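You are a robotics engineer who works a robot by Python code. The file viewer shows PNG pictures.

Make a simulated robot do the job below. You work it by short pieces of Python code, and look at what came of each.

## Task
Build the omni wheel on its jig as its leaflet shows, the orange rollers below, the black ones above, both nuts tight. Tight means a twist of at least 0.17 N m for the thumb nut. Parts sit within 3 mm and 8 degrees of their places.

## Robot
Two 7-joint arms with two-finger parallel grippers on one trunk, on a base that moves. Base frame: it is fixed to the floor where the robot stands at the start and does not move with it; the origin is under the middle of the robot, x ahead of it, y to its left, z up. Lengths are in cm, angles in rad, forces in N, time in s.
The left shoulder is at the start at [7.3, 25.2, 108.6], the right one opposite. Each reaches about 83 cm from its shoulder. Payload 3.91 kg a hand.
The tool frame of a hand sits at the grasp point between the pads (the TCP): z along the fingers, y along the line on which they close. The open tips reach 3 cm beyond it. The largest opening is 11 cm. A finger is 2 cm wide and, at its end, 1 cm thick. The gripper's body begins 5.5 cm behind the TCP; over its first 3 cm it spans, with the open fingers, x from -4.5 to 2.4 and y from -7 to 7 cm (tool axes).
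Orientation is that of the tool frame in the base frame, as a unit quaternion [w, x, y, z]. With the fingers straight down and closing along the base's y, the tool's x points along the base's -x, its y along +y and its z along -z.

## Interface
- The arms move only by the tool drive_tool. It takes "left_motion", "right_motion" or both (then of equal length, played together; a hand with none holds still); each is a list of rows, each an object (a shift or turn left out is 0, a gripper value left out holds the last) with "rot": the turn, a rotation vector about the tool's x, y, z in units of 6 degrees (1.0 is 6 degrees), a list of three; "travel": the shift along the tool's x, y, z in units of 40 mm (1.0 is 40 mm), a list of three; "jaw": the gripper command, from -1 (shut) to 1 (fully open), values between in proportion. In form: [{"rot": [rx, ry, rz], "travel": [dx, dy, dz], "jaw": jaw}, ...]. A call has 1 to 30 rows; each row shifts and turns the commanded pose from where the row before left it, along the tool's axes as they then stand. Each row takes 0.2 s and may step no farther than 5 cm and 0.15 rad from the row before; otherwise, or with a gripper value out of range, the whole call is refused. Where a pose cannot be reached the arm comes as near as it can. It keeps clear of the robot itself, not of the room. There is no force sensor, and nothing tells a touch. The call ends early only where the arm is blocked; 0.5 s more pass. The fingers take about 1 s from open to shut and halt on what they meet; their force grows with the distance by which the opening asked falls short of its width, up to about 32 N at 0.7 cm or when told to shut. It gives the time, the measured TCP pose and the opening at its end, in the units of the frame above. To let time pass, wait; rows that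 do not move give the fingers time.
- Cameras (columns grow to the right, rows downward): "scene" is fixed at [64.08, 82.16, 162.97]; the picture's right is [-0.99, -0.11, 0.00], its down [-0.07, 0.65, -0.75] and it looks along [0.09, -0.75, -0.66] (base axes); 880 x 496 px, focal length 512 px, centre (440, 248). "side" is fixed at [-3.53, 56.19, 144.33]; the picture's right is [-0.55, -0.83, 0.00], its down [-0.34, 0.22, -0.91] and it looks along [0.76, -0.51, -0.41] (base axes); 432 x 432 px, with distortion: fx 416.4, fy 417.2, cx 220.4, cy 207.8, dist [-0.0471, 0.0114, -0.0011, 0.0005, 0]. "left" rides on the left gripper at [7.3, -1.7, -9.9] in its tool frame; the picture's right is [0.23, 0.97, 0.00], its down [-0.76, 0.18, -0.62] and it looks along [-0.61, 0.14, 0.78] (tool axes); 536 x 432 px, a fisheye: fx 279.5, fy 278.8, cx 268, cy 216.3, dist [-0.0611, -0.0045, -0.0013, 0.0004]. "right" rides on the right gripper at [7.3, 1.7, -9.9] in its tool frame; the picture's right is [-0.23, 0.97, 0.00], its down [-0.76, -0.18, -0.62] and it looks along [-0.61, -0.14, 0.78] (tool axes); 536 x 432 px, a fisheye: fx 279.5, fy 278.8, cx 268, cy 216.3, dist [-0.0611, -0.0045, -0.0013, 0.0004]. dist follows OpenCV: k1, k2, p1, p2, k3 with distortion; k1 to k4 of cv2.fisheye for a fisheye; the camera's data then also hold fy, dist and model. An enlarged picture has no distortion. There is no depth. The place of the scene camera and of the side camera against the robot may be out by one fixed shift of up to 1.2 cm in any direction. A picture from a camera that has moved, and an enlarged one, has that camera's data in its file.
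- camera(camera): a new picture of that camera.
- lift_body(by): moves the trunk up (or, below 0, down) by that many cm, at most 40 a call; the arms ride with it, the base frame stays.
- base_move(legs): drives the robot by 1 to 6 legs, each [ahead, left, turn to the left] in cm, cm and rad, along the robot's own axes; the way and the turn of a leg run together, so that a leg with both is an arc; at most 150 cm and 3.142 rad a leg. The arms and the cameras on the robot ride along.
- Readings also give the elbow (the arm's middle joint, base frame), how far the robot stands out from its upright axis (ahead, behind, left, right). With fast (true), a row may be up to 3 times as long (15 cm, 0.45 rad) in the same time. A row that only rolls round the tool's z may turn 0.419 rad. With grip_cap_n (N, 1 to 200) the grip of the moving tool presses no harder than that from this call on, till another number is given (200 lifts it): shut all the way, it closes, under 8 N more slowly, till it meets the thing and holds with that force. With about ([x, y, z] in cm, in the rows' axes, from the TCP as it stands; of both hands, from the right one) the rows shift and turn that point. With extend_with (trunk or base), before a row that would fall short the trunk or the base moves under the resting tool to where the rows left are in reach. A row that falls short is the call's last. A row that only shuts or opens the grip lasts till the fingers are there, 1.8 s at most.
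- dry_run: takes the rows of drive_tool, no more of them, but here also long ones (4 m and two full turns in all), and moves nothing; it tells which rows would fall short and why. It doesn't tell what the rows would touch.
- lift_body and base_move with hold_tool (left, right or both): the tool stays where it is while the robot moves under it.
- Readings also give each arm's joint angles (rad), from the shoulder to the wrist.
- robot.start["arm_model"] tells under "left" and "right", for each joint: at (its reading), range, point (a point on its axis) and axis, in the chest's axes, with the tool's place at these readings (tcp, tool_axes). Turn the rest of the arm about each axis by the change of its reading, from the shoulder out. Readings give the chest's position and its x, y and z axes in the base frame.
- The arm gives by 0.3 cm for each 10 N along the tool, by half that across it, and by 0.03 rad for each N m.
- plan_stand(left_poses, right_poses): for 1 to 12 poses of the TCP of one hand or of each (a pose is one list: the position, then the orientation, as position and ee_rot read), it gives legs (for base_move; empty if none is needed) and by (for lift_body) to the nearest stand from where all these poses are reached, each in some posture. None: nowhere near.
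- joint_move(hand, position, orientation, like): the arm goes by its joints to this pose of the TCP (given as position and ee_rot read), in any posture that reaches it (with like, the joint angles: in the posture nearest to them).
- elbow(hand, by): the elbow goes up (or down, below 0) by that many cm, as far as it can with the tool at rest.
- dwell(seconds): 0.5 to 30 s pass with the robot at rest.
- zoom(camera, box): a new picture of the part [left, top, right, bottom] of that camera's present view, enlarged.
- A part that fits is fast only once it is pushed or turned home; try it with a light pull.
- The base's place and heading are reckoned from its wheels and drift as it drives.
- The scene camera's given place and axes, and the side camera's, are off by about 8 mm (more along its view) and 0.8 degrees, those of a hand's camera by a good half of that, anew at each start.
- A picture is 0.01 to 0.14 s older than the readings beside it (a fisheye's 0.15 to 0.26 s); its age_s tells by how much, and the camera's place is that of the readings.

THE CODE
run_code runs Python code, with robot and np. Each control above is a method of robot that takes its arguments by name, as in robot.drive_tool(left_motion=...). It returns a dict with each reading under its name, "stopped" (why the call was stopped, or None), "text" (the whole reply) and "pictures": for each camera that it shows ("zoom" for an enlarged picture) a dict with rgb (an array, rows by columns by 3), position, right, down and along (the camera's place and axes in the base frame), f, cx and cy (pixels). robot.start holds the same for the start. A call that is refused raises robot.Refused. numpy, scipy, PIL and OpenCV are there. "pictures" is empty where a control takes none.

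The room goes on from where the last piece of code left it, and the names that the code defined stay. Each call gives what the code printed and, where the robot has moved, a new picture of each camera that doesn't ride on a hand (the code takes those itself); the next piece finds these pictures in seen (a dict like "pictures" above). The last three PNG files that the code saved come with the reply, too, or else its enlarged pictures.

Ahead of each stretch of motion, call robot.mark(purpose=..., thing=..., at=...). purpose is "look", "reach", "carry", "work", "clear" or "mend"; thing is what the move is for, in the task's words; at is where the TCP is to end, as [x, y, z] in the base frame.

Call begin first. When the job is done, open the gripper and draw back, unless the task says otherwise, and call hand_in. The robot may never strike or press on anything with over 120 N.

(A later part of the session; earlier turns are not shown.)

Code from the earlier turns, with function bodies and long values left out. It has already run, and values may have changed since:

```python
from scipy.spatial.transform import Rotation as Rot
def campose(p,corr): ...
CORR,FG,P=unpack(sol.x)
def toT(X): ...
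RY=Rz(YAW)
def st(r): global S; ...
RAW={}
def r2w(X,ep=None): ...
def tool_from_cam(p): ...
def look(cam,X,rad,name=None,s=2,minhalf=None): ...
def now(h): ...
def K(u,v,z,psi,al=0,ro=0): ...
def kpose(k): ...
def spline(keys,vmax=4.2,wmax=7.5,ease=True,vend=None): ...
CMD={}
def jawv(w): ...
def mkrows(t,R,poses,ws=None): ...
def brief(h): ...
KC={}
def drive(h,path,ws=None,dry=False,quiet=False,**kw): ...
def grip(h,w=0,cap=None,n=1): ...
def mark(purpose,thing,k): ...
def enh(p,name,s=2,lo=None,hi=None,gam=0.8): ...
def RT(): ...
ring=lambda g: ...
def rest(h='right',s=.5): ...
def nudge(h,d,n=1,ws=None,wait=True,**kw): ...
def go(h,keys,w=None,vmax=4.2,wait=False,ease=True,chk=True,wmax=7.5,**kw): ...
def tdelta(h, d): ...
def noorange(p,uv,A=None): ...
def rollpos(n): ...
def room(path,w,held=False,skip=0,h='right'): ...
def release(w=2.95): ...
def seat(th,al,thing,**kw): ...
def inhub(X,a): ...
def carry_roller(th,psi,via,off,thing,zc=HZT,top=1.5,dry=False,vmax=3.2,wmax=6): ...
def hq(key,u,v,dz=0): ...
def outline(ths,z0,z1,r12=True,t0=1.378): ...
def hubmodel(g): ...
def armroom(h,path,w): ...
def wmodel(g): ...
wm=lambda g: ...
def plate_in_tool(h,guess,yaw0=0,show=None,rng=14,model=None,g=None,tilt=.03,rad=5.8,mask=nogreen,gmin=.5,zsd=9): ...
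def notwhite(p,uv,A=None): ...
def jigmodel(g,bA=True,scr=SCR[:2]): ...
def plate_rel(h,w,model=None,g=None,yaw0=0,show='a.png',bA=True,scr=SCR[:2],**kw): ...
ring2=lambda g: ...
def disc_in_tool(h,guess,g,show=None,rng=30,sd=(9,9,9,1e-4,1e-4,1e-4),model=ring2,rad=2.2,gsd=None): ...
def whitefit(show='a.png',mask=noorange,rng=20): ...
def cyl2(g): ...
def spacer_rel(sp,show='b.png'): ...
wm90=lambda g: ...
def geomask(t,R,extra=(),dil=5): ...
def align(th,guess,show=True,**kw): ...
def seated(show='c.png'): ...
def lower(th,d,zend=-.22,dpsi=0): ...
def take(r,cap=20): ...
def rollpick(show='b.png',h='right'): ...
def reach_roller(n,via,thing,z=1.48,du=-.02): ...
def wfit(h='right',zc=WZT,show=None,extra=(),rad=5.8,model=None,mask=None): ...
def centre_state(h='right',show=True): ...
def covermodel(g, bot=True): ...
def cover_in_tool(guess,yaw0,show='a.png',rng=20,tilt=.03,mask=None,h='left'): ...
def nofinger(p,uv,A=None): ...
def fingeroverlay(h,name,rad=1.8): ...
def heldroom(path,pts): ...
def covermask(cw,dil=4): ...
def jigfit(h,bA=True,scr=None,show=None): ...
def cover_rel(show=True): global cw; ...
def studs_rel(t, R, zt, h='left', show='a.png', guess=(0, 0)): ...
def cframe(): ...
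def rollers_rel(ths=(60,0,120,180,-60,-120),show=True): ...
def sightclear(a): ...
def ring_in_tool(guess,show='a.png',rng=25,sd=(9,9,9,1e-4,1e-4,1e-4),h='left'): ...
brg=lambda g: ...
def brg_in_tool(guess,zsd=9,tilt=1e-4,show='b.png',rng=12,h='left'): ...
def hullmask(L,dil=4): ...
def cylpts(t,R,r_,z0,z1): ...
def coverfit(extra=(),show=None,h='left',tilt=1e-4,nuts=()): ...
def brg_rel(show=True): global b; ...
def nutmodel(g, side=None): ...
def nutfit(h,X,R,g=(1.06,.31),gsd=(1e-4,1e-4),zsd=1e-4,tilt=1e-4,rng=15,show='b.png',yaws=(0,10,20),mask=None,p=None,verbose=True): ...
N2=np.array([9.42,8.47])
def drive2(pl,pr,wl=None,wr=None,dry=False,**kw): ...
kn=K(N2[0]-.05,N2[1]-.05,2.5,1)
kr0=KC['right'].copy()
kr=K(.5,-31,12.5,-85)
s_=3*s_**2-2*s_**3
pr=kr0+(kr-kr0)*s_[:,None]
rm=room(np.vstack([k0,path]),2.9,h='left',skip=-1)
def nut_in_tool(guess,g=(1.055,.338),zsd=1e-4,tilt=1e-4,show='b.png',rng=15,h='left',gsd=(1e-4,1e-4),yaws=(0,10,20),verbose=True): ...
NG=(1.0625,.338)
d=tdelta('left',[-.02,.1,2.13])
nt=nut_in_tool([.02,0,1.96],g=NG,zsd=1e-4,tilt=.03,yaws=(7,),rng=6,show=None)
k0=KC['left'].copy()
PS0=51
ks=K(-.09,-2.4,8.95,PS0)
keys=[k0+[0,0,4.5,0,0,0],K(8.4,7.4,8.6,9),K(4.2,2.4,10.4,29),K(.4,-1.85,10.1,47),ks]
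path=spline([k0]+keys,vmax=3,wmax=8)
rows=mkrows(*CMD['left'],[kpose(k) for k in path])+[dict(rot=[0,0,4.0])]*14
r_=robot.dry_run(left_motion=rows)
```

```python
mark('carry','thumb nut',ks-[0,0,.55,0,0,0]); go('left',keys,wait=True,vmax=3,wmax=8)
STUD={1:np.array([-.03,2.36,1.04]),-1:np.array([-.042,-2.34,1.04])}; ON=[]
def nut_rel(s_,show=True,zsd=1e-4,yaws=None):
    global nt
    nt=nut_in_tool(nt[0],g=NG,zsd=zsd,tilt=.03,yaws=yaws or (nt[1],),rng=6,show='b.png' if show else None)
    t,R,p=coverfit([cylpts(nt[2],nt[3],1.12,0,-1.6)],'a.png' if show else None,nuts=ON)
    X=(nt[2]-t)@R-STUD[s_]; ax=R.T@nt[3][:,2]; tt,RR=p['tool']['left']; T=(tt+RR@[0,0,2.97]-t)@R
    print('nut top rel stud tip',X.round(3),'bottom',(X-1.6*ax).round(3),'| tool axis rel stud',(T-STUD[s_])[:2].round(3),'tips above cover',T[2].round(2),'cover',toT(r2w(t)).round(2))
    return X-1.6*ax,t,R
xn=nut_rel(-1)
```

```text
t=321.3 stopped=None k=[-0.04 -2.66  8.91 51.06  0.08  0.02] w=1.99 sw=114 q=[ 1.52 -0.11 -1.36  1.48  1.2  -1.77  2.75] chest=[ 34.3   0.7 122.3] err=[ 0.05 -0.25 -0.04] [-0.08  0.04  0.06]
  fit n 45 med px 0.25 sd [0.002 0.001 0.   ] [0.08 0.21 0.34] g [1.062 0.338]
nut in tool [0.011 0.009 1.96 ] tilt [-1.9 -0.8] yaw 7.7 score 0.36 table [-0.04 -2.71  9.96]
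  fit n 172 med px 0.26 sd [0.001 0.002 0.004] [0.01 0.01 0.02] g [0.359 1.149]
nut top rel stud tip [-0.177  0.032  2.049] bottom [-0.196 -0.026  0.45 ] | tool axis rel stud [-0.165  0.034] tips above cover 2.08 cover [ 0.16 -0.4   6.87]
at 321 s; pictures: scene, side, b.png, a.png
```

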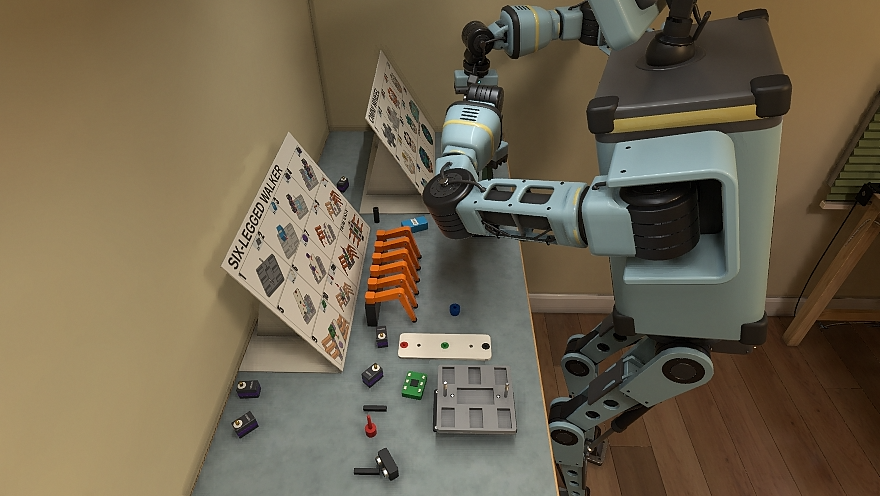

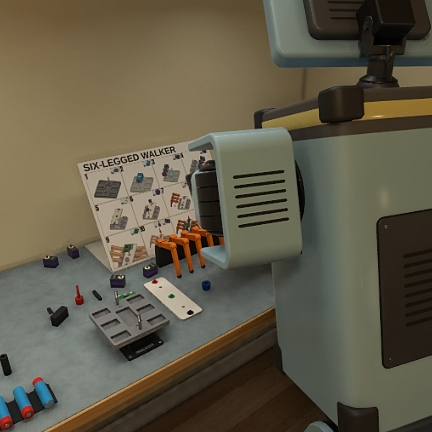

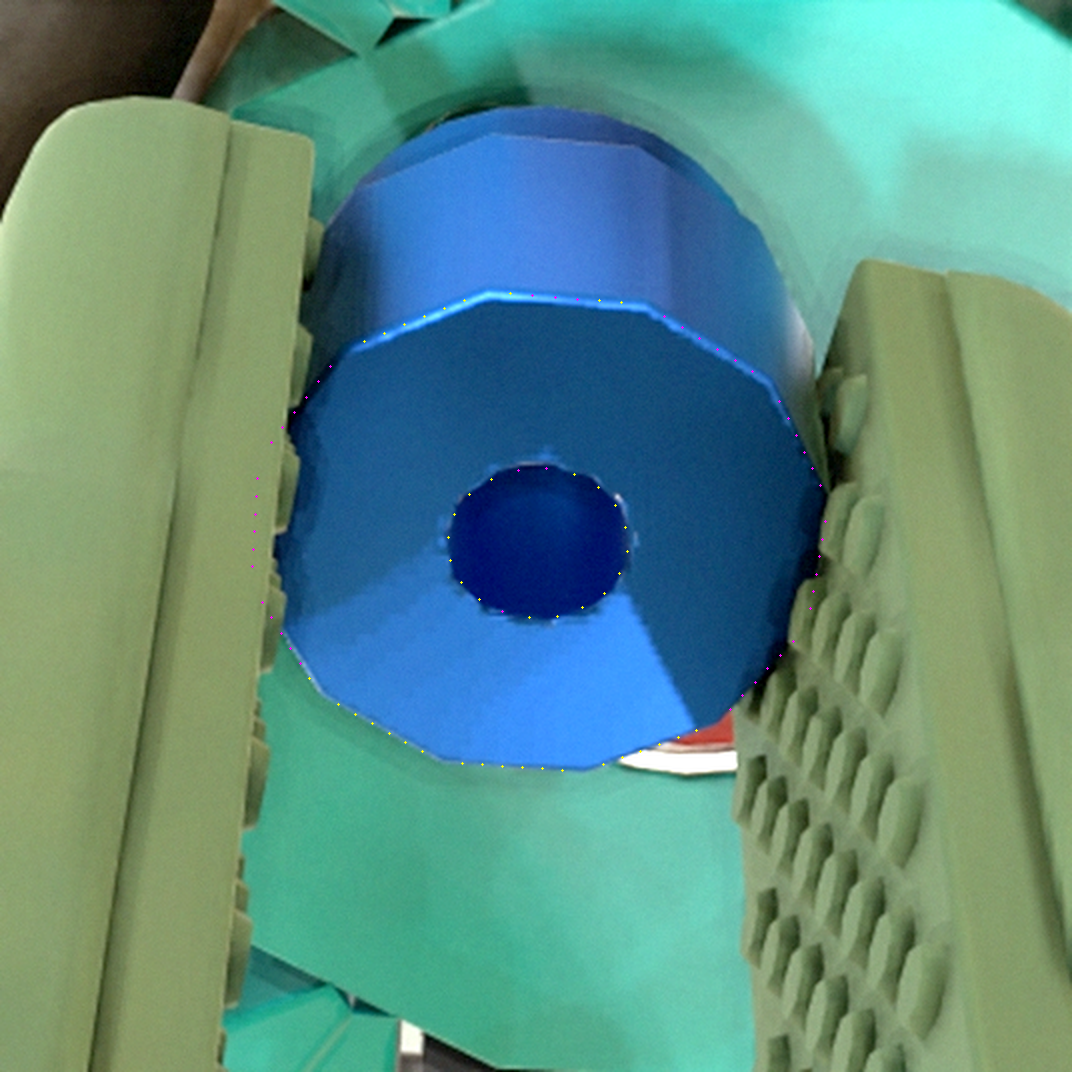

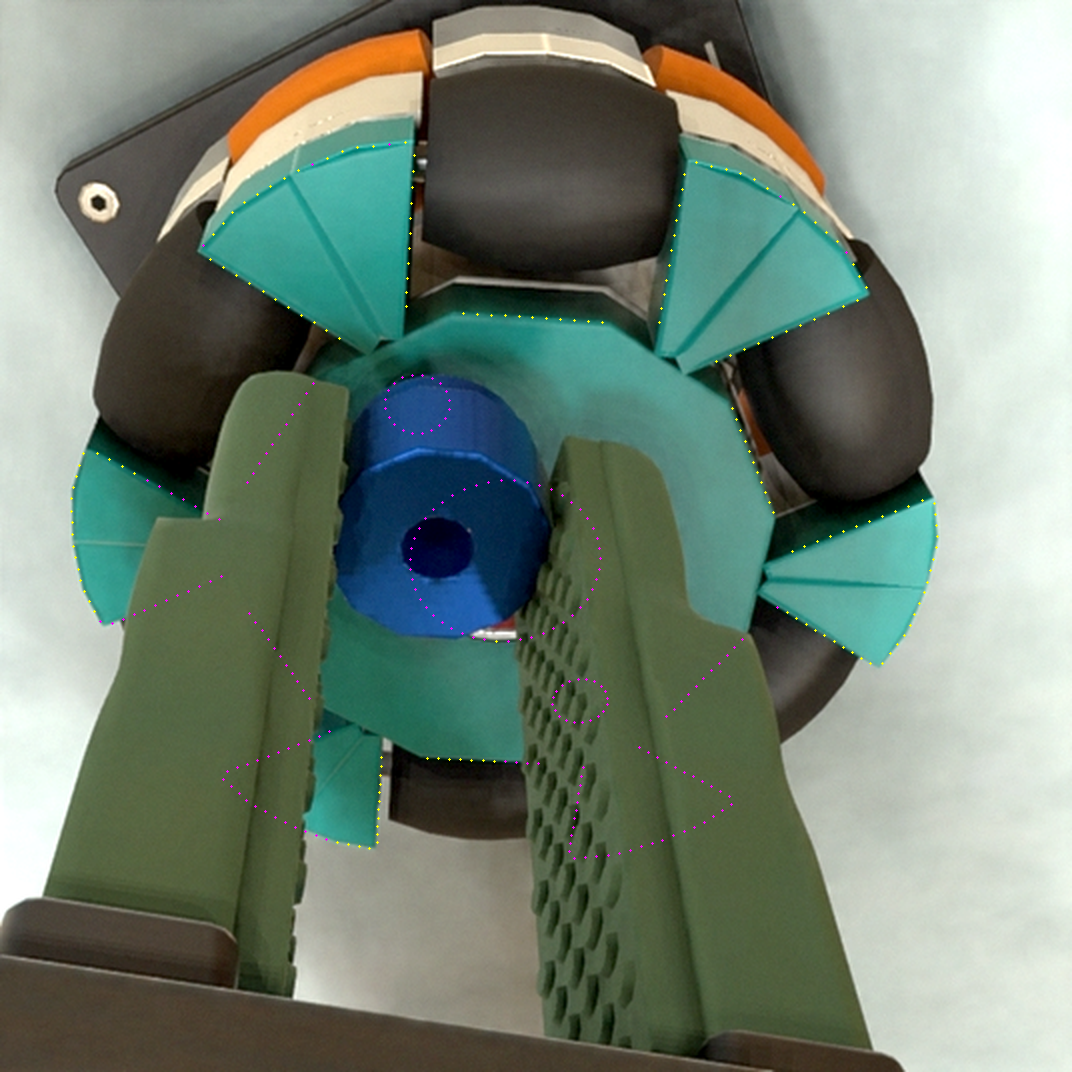

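```python
def nut_rel(s_,show=True,zsd=1e-4,yaws=None,tilt=1e-4):
    global nt
    nt=nut_in_tool(nt[0],g=NG,zsd=zsd,tilt=tilt,yaws=yaws or (nt[1],),rng=6,show='b.png' if show else None)
    t,R,p=coverfit([cylpts(nt[2],nt[3],1.12,0,-1.6)],'a.png' if show else None,nuts=ON)
    X=(nt[2]-t)@R-STUD[s_]; ax=R.T@nt[3][:,2]; tt,RR=p['tool']['left']; T=(tt+RR@[0,0,2.97]-t)@R
    print('nut bottom rel stud tip',(X-1.6*ax).round(3),'| tool axis rel stud',(T-STUD[s_])[:2].round(3),'tips above cover',T[2].round(2),'cover',toT(r2w(t)).round(2))
    return X-1.6*ax,t,R
mark('work','thumb nut',KC['left']+[.15,-.03,-.6,0,0,0]); nudge('left',[.11,-.04,-.3]); xn=nut_rel(-1)
```

```text
t=322.3 stopped=None k=[ 0.08 -2.73  8.68 51.13  0.03  0.07] w=1.99 sw=114 q=[ 1.52 -0.11 -1.36  1.48  1.19 -1.77  2.75] chest=[ 34.3   0.7 122.3] err=[ 0.06 -0.29  0.03] [-0.07 -0.03  0.13]
  fit n 35 med px 0.43 sd [0.001 0.001 0.   ] [0.01 0.01 0.47] g [1.062 0.338]
nut in tool [0.014 0.01  1.96 ] tilt [0. 0.] yaw 8.7 score 0.23 table [ 0.06 -2.8   9.75]
  fit n 172 med px 0.24 sd [0.001 0.002 0.004] [0.01 0.01 0.02] g [0.359 1.149]
nut bottom rel stud tip [-0.025  0.035  0.135] | tool axis rel stud [-0.009  0.04 ] tips above cover 1.76 cover [ 0.11 -0.5   6.98]
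at 322 s; pictures: scene, side, b.png, a.png
```

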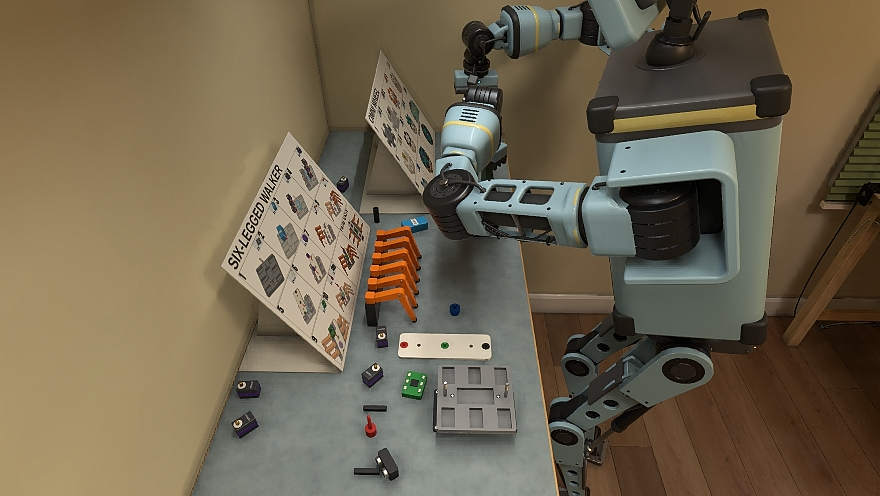

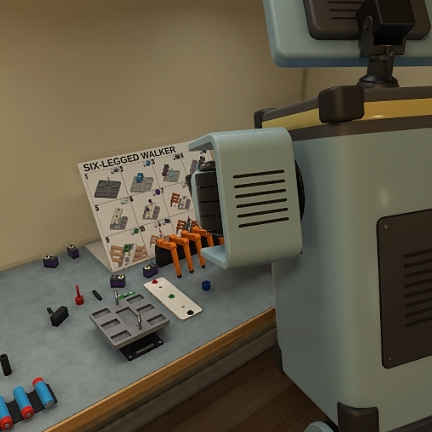

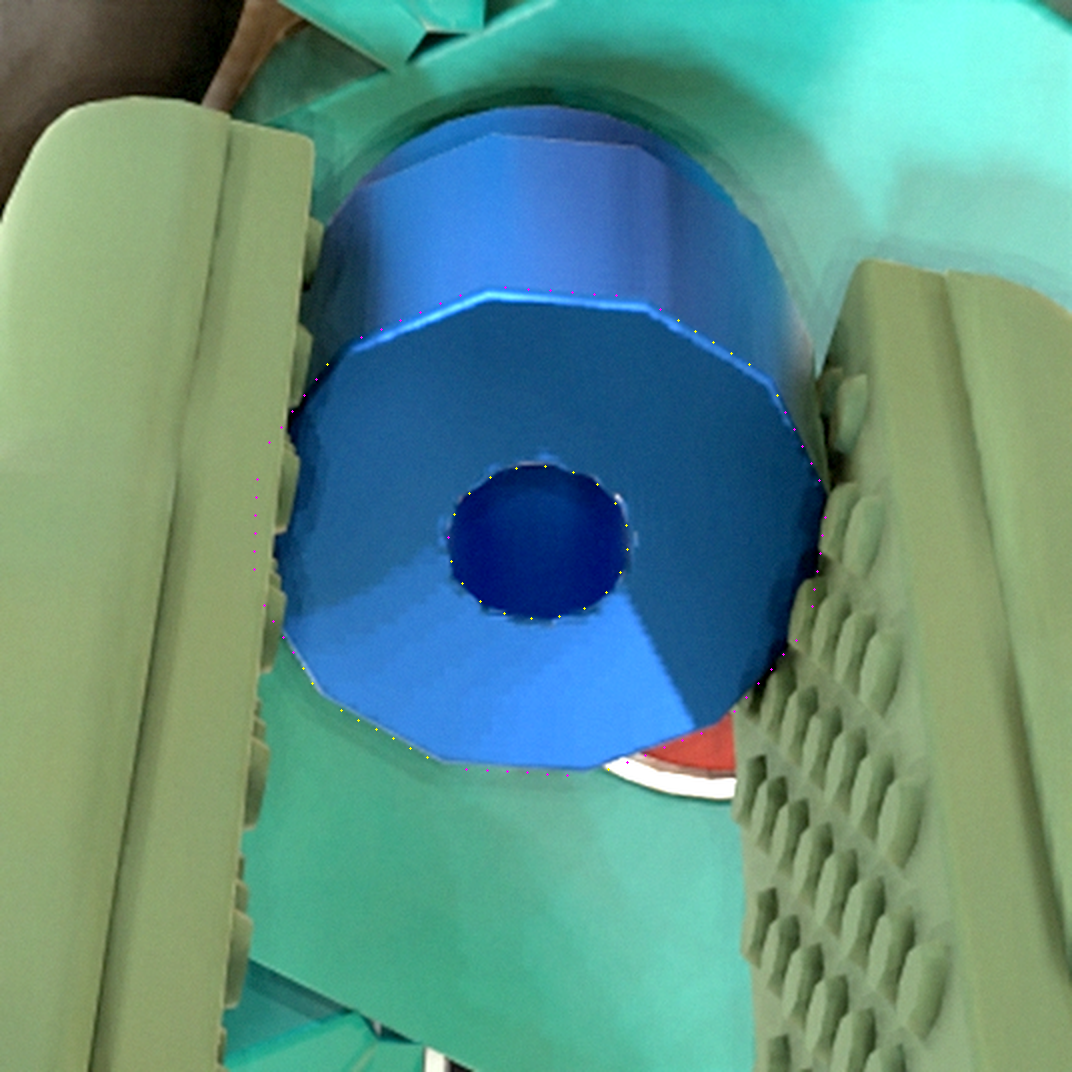

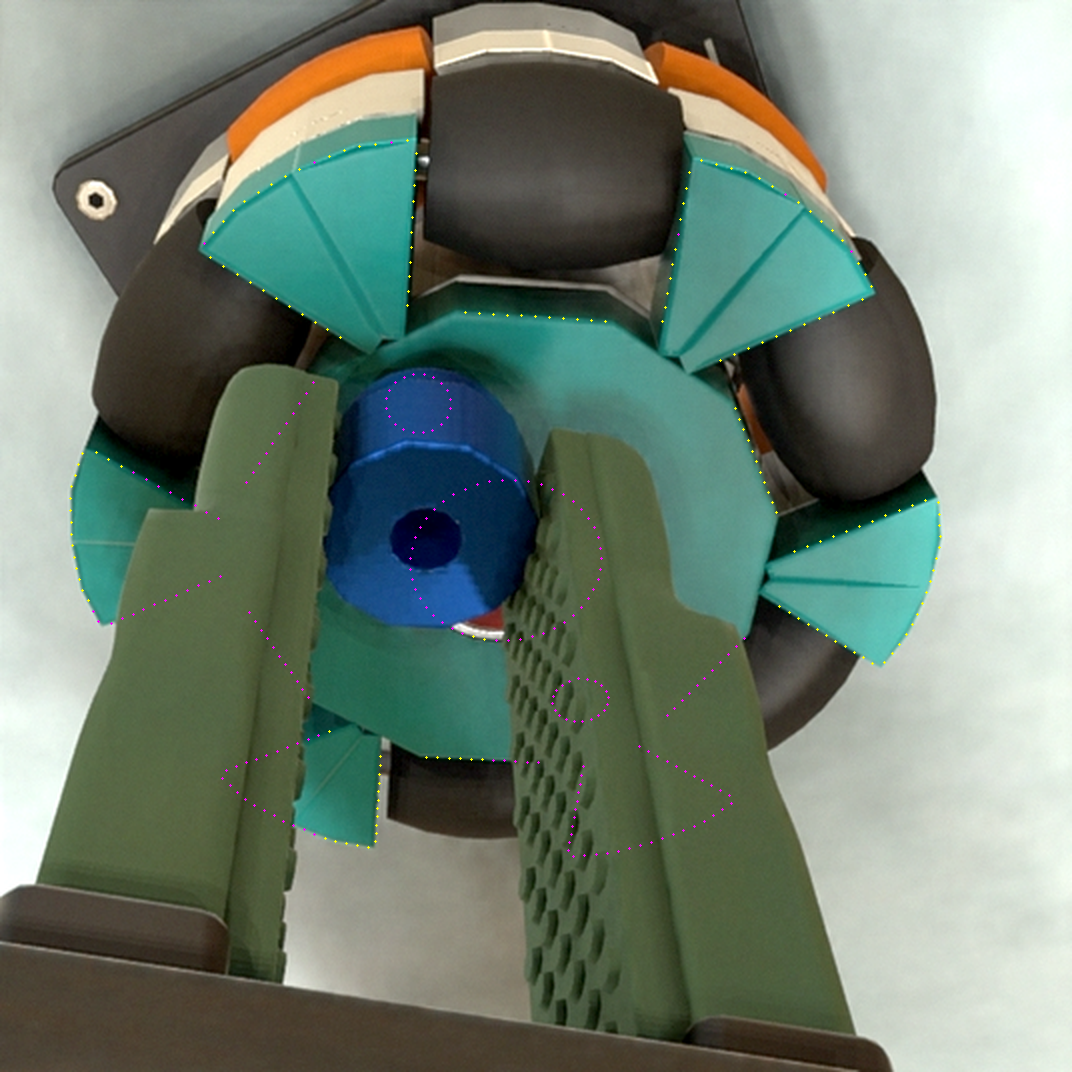

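```python
k0=KC['left'].copy()
drive('left',np.array([k0+[.005,-.02,z,0,0,0] for z in(-.14,-.28,-.4)]),quiet=True); rest('left'); brief('left'); xn=nut_rel(-1,yaws=(7.7,))
```

```text
t=323.7 stopped=None k=[ 0.04 -2.67  8.33 51.13 -0.09 -0.09] w=1.99 sw=114 q=[ 1.51 -0.11 -1.37  1.47  1.19 -1.76  2.74] chest=[ 34.3   0.7 122.2] err=[ 0.01 -0.22  0.08] [0.13 0.01 0.13]
  fit n 35 med px 0.5 sd [0.001 0.001 0.   ] [0.01 0.01 0.94] g [1.062 0.338]
nut in tool [0.01  0.009 1.96 ] tilt [-0.  0.] yaw 13.8 score 0.32 table [-0.06 -2.7   9.31]
  fit n 171 med px 0.25 sd [0.001 0.003 0.004] [0.01 0.01 0.02] g [0.359 1.149]
nut bottom rel stud tip [ 0.03   0.023 -0.261] | tool axis rel stud [0.044 0.024] tips above cover 1.37 cover [-0.06 -0.38  6.93]
at 324 s; pictures: scene, side, b.png, a.png
```

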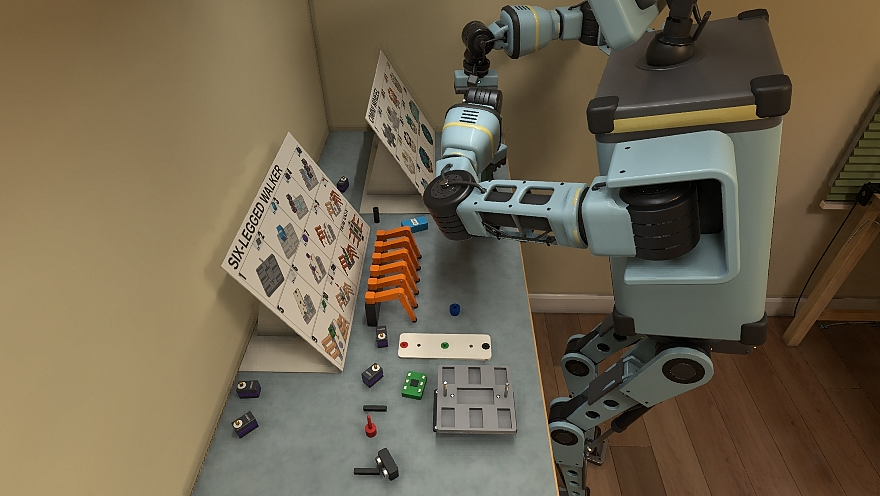

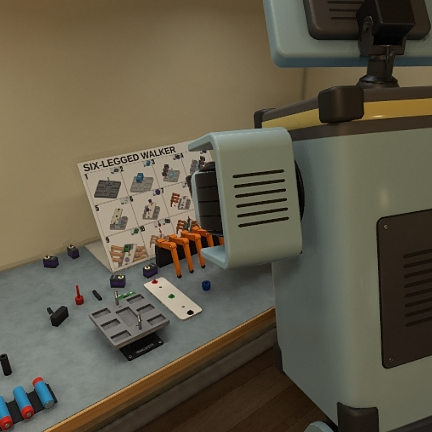

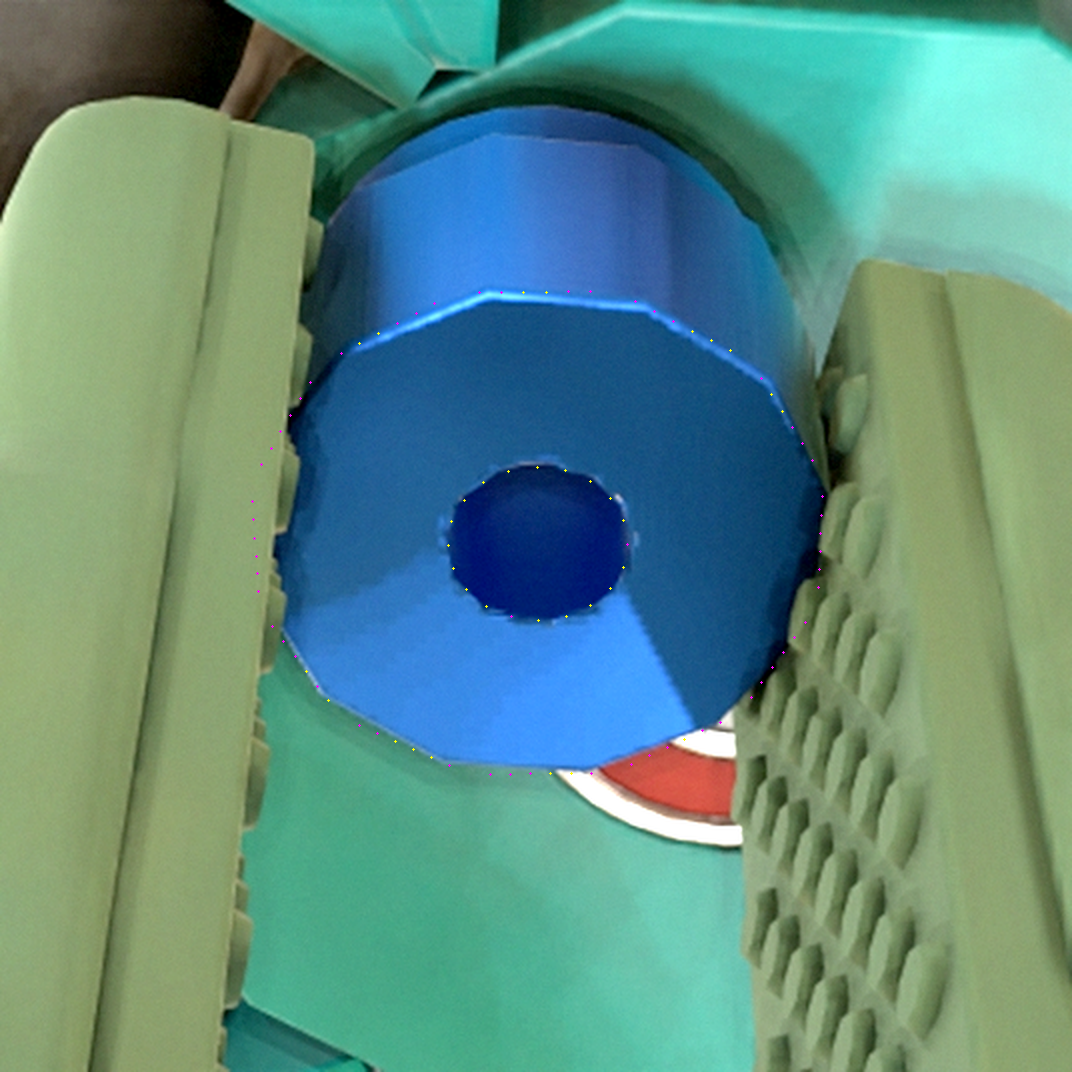

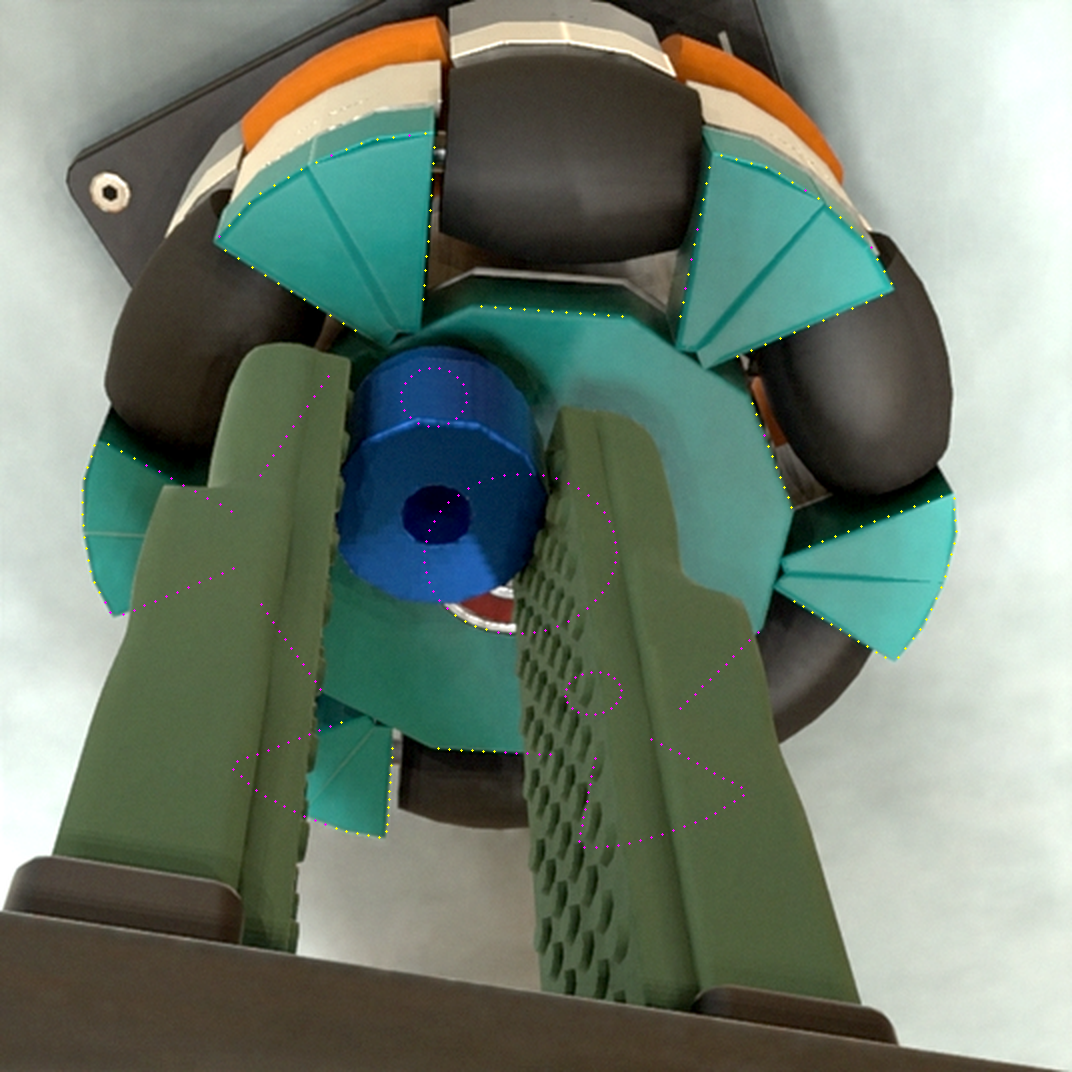

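```python
k0=KC['left'].copy()
drive('left',np.array([k0+[0,0,z,0,0,0] for z in(-.11,-.22)]),quiet=True); rest('left'); brief('left'); xn=nut_rel(-1,yaws=(7.7,),show=False)
p=look('left',nt[2],1.9); enh(p,'b.png',1.4)
```

```text
t=324.8 stopped=None k=[ 0.1  -2.62  8.08 51.12 -0.13 -0.06] w=1.99 sw=114 q=[ 1.51 -0.11 -1.37  1.47  1.18 -1.76  2.74] chest=[ 34.3   0.7 122.3] err=[ 0.08 -0.17  0.05] [ 0.14 -0.03  0.12]
  fit n 42 med px 0.5 sd [0.001 0.001 0.   ] [0.01 0.01 0.46] g [1.062 0.338]
nut in tool [0.023 0.007 1.96 ] tilt [-0.  0.] yaw 7.8 score 0.33 table [-0.03 -2.65  9.1 ]
  fit n 175 med px 0.26 sd [0.001 0.003 0.004] [0.01 0.01 0.02] g [0.359 1.149]
nut bottom rel stud tip [ 0.015  0.039 -0.5  ] | tool axis rel stud [0.035 0.051] tips above cover 1.13 cover [-0.02 -0.34  6.96]
at 325 s; pictures: scene, side, b.png
```

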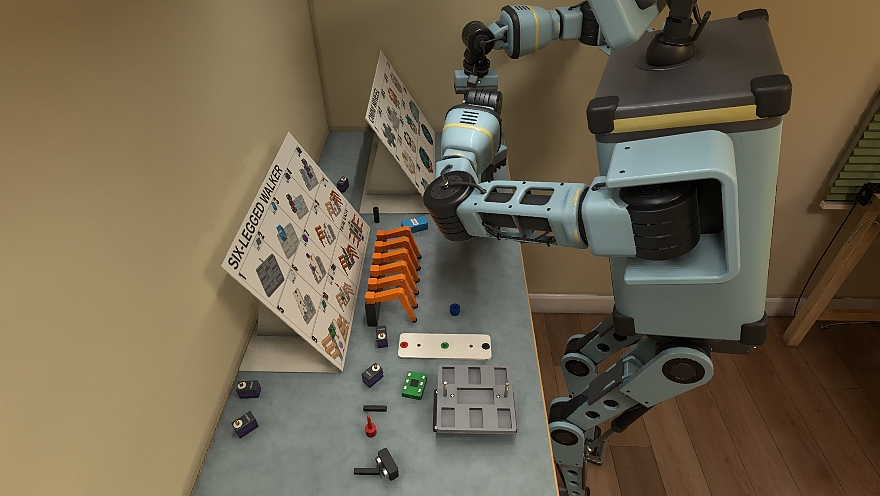

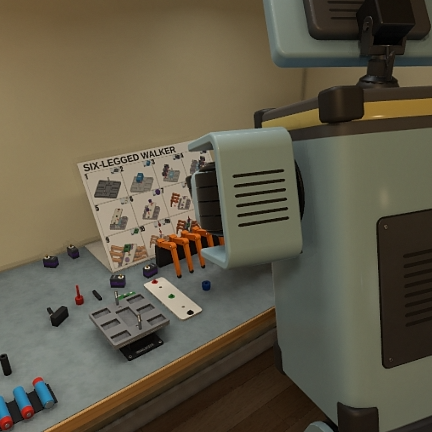

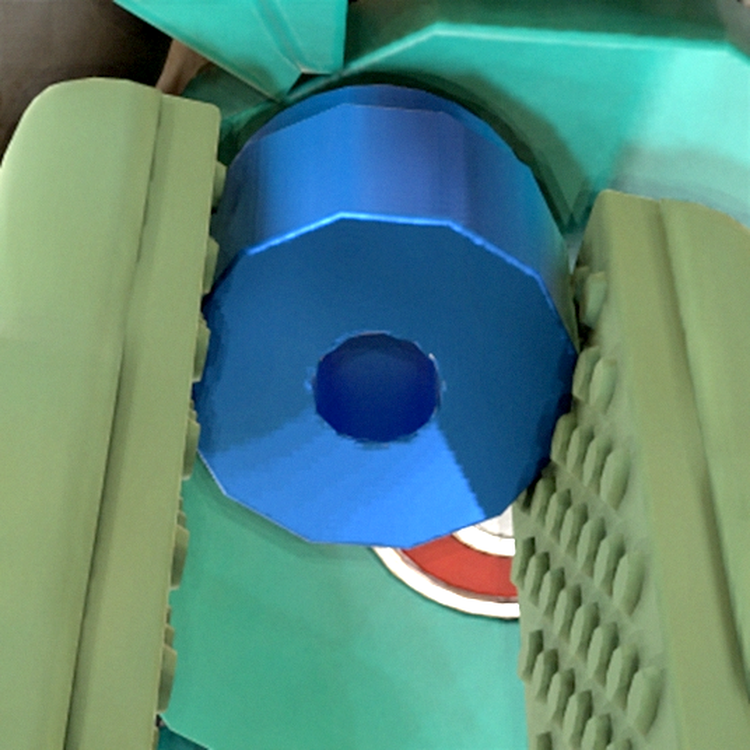

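```python
k0=KC['left'].copy()
drive('left',np.array([k0+[-.005,-.01,z,0,0,0] for z in(-.11,-.22)]),quiet=True); rest('left'); brief('left'); xn=nut_rel(-1,yaws=(7.7,),show=False)
p=look('left',nt[2],1.9); enh(p,'b.png',1.4)
```

```text
t=326.0 stopped=None k=[ 0.07 -2.66  7.95 51.1  -0.06 -0.2 ] w=1.99 sw=114 q=[ 1.51 -0.11 -1.37  1.46  1.18 -1.76  2.74] chest=[ 34.3   0.7 122.3] err=[ 0.06 -0.2   0.14] [0.17 0.12 0.1 ]
  fit n 43 med px 0.35 sd [0.001 0.001 0.   ] [0.01 0.01 0.34] g [1.062 0.338]
nut in tool [ 0.034 -0.001  1.96 ] tilt [-0. -0.] yaw 7.9 score 0.38 table [ 0.04 -2.76  8.97]
  fit n 174 med px 0.32 sd [0.001 0.002 0.004] [0.01 0.01 0.02] g [0.359 1.149]
nut bottom rel stud tip [ 0.024  0.044 -0.639] | tool axis rel stud [0.046 0.07 ] tips above cover 0.99 cover [ 0.04 -0.46  6.97]
at 326 s; pictures: scene, side, b.png
```

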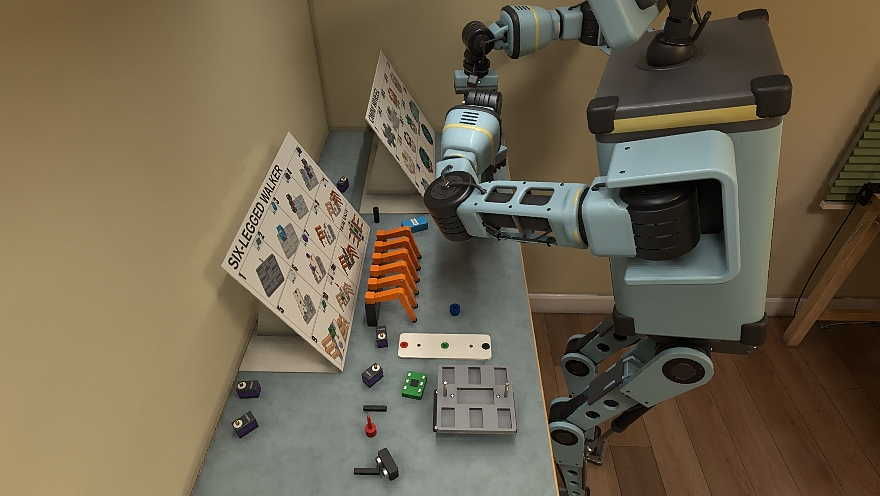

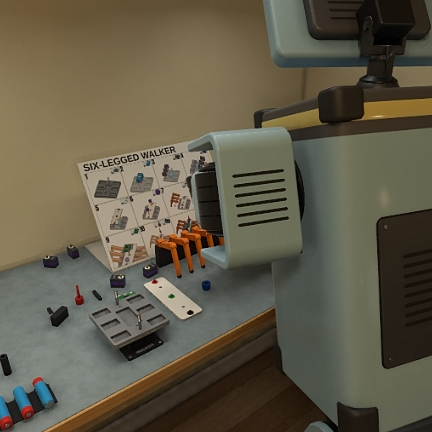

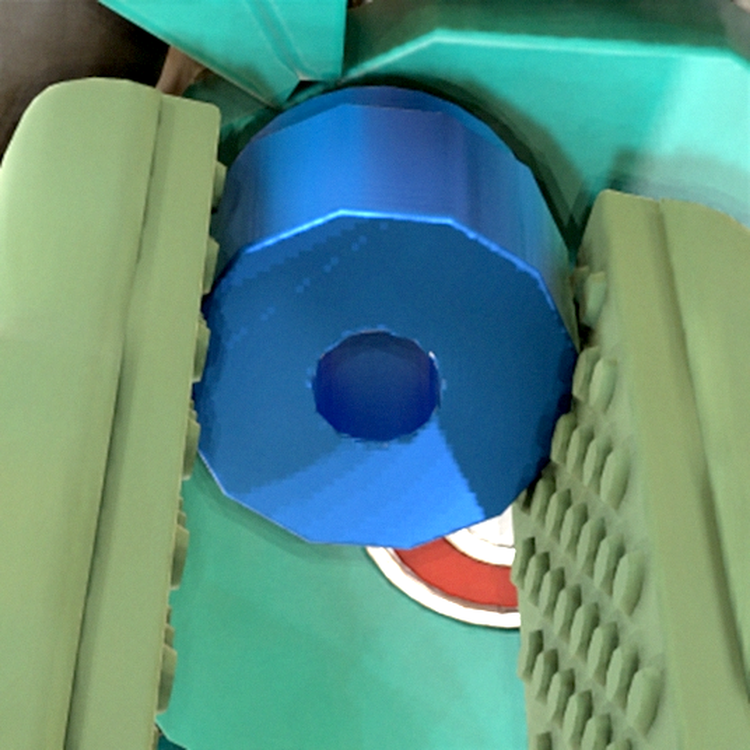

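```python
def rollrows(deg,ease=True):
    s=np.sign(deg); a=abs(deg)
    if a<=24: st_=[a]
    elif ease and a>60:
        n=int(np.ceil((a-24)/24-1e-9)); st_=[12]+[(a-24)/n]*n+[12]
    else: n=int(np.ceil(a/24)); st_=[a/n]*n
    return [dict(rot=[0,0,float(s*x/6)]) for x in st_]
def run_rows(h,rows,**kw):
    r_=st(robot.drive_tool(**{h+'_motion':rows},**kw))
    if r_['stopped'] or 'short' in r_['text'] or 'block' in r_['text']:
        print(r_['text']); raise RuntimeError('stopped')
    t,R=CMD[h]; k=KC[h].copy()
    for row in rows:
        t=t+R@np.array(row.get('travel',[0,0,0]))*4; rv=np.array(row.get('rot',[0,0,0]))*6; R=R@Rot.from_rotvec(np.radians(rv)).as_matrix(); k[3]-=rv[2]
    k[:3]=toT(t+R[:,2]*3.0); KC[h]=k; CMD[h]=(t,R); return r_
print(KC['left'],kpose(KC['left'])[0]-CMD['left'][0])
mark('work','thumb nut',KC['left']-[0,0,.06,0,0,0])
run_rows('left',[dict(travel=[0,0,.06/4])]+rollrows(312)); rest('left'); brief('left'); xn=nut_rel(-1)
```

```text
[ 0.02 -2.47  7.81 51.    0.    0.  ] [0. 0. 0.]
t=329.8 stopped=None k=[   0.02   -2.6     7.85 -261.18   -0.2    -0.16] w=1.99 sw=90 q=[ 1.76 -0.1  -1.66  1.46  1.48 -1.48 -2.65] chest=[ 34.3   0.7 122.3] err=[ 0.01 -0.14  0.1 ] [ 0.17  0.19 -0.18]
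  fit n 39 med px 0.4 sd [0.001 0.001 0.   ] [0.01 0.01 0.4 ] g [1.062 0.338]
nut in tool [0.003 0.007 1.96 ] tilt [ 0. -0.] yaw 7.0 score 0.27 table [-0.06 -2.65  8.84]
  fit n 170 med px 0.31 sd [0.002 0.002 0.004] [0.01 0.01 0.02] g [0.359 1.149]
nut bottom rel stud tip [-0.031  0.082 -0.757] | tool axis rel stud [-0.023  0.084] tips above cover 0.87 cover [-0.02 -0.39  6.95]
at 330 s; pictures: scene, side, b.png, a.png
```

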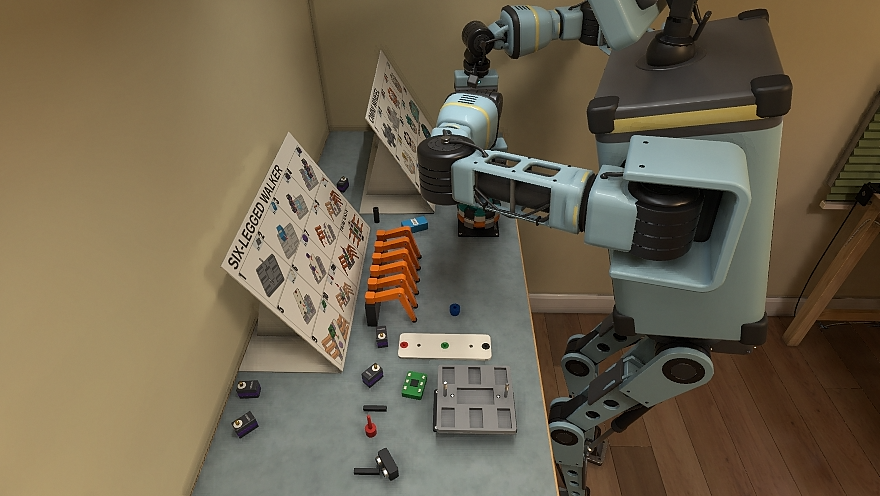

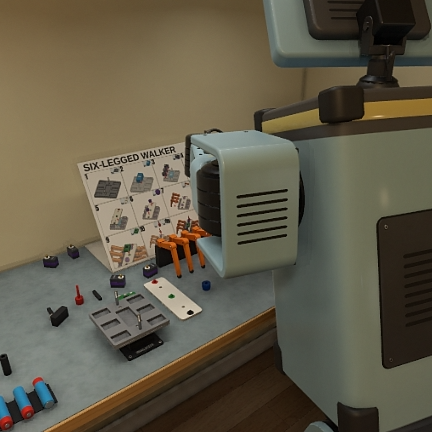

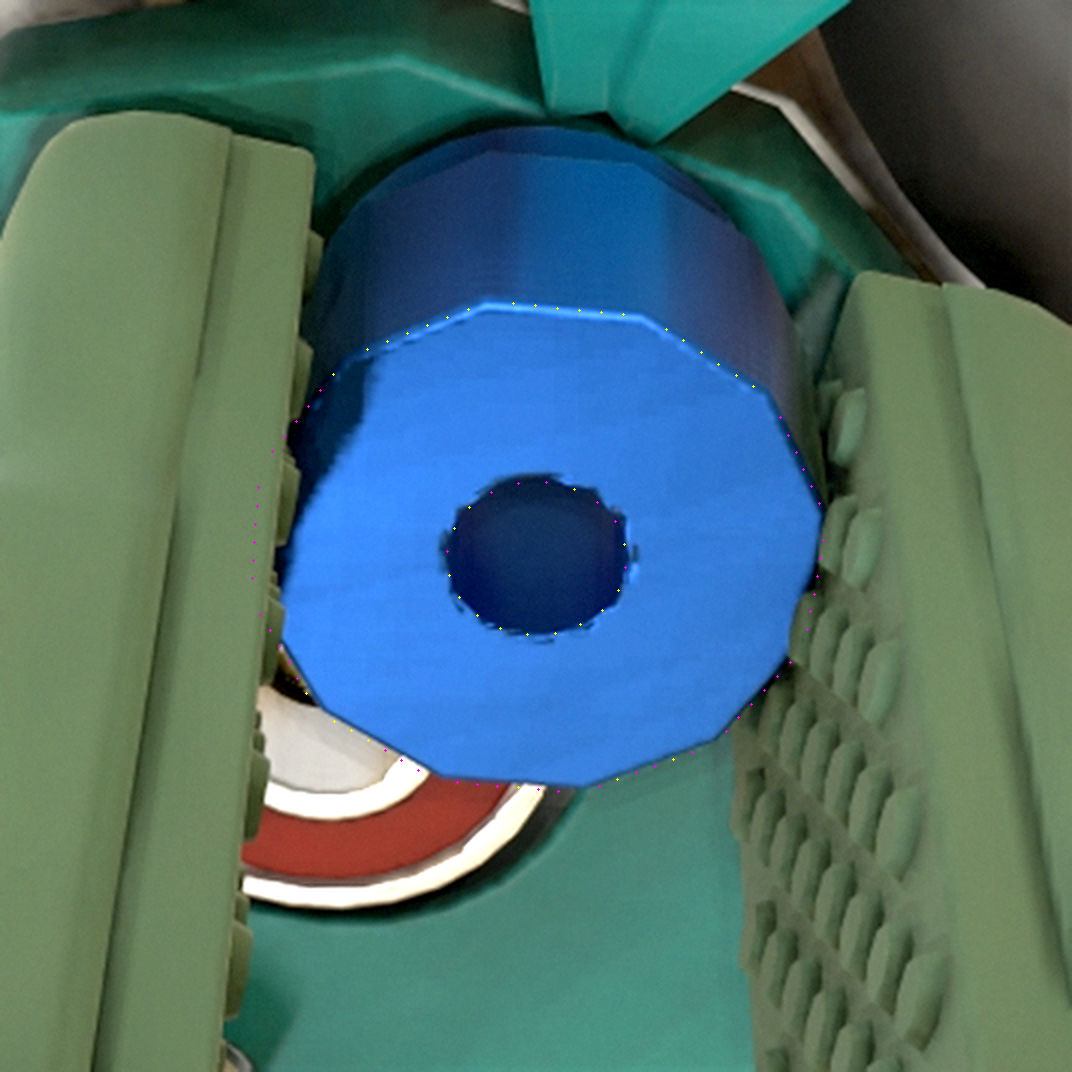

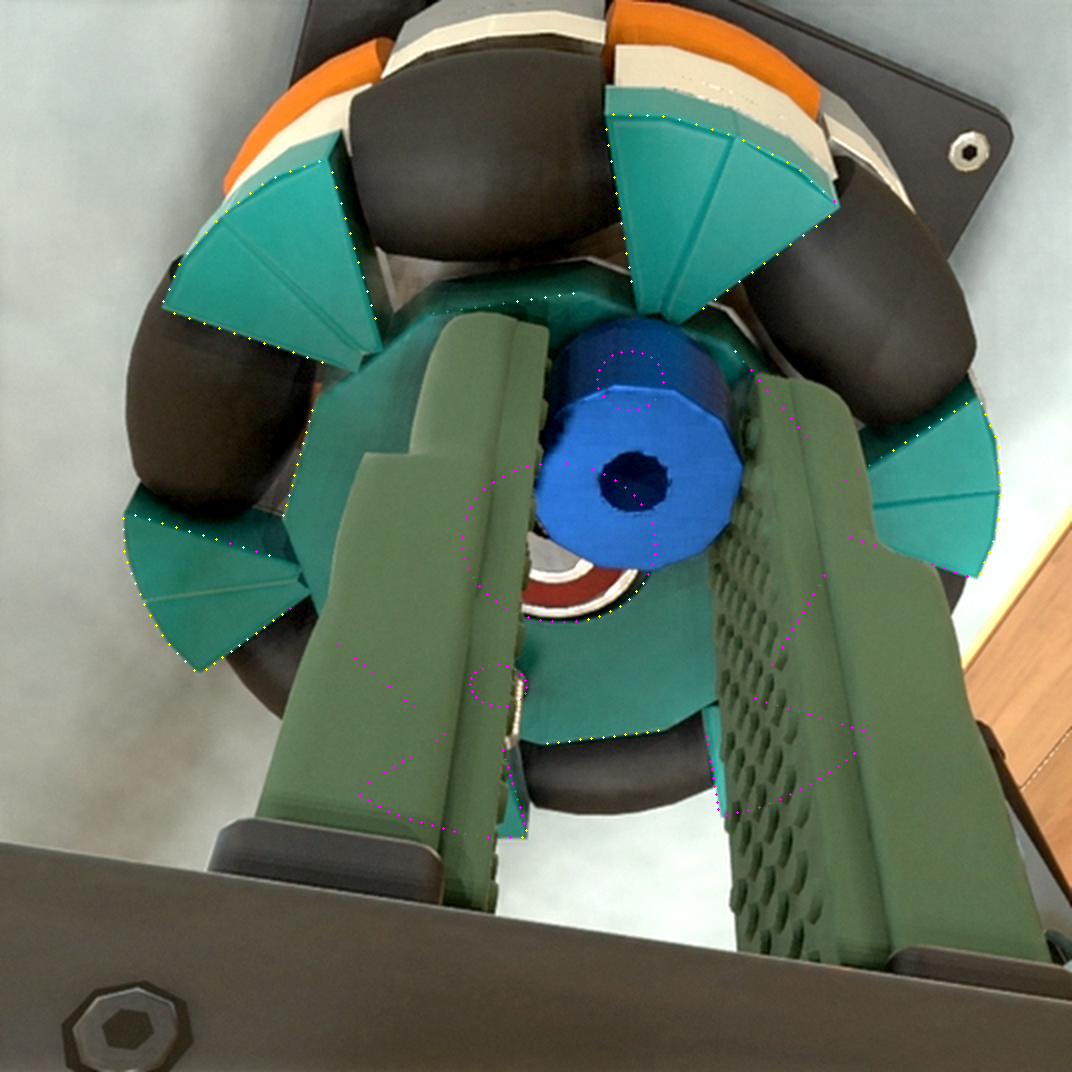

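```python
def trow(h,d):  # a row that shifts by d in table axes, for the pose now commanded
    return dict(travel=(CMD[h][1].T@(RY@np.asarray(d,float))/4).tolist())
def nut_on_stud(s_,show=True,h0=1.85,verbose=True):
    # height and turn of a nut that sits on its stud, against the cover
    t,R,p=coverfit(nuts=set(ON)|{s_},show=None); X=t+R@[STUD[s_][0],STUD[s_][1],h0]
    tn,Rn,g_,sc,q=nutfit('left',X,R,g=NG,zsd=9,rng=14,show='b.png' if show else None,verbose=False)
    cam=(campose(q,CORR)[0]-t)@R; a=(tn-t)@R; d=a-cam; s=((STUD[s_][:2]-cam[:2])@d[:2])/(d[:2]@d[:2]); b_=cam+s*d
    M=R.T@Rn; yaw=np.degrees(np.arctan2(M[1,0],M[0,0]))%30; tt,RR=p['tool']['left']; T=(tt+RR@[0,0,2.97]-t)@R; Mt=R.T@RR
    psi=np.degrees(np.arctan2(-Mt[1,0],-Mt[0,0])); dpsi=(psi-KC['left'][3]+180)%360-180
    print('nut top: by size',a.round(3),'on stud axis z',b_[2].round(3),'side',(b_[:2]-STUD[s_][:2]).round(3),'yaw',round(yaw,1),'score',round(sc,2),'| tool axis rel stud',(T-STUD[s_])[:2].round(3),'tips',T[2].round(2),'psi lag',round(dpsi,2),'cover yaw',np.degrees(Rot.from_matrix(RT().T@R).as_rotvec())[2].round(2))
    return b_[2],yaw,T-STUD[s_]*[1,1,0],dpsi
run_rows('left',[dict(jaw=jawv(2.8))]+rollrows(-312)); rest('left'); brief('left'); m=nut_on_stud(-1)
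```

```text
t=334.0 stopped=None k=[ 0.12 -2.72  7.74 51.07  0.06 -0.09] w=2.78 sw=112 q=[ 1.52 -0.11 -1.39  1.47  1.2  -1.74  2.75] chest=[ 34.3   0.7 122.3] err=[ 0.1  -0.25 -0.01] [0.   0.11 0.07]
  fit n 180 med px 0.32 sd [0.001 0.003 0.004] [0.01 0.01 0.03] g [0.359 1.149]
nut top: by size [-0.008 -2.287  1.91 ] on stud axis z 2.008 side [ 0.007 -0.003] yaw 16.3 score 0.52 | tool axis rel stud [-0.013  0.034] tips 0.84 psi lag -0.41 cover yaw 0.5
at 334 s; pictures: scene, side, b.png
```

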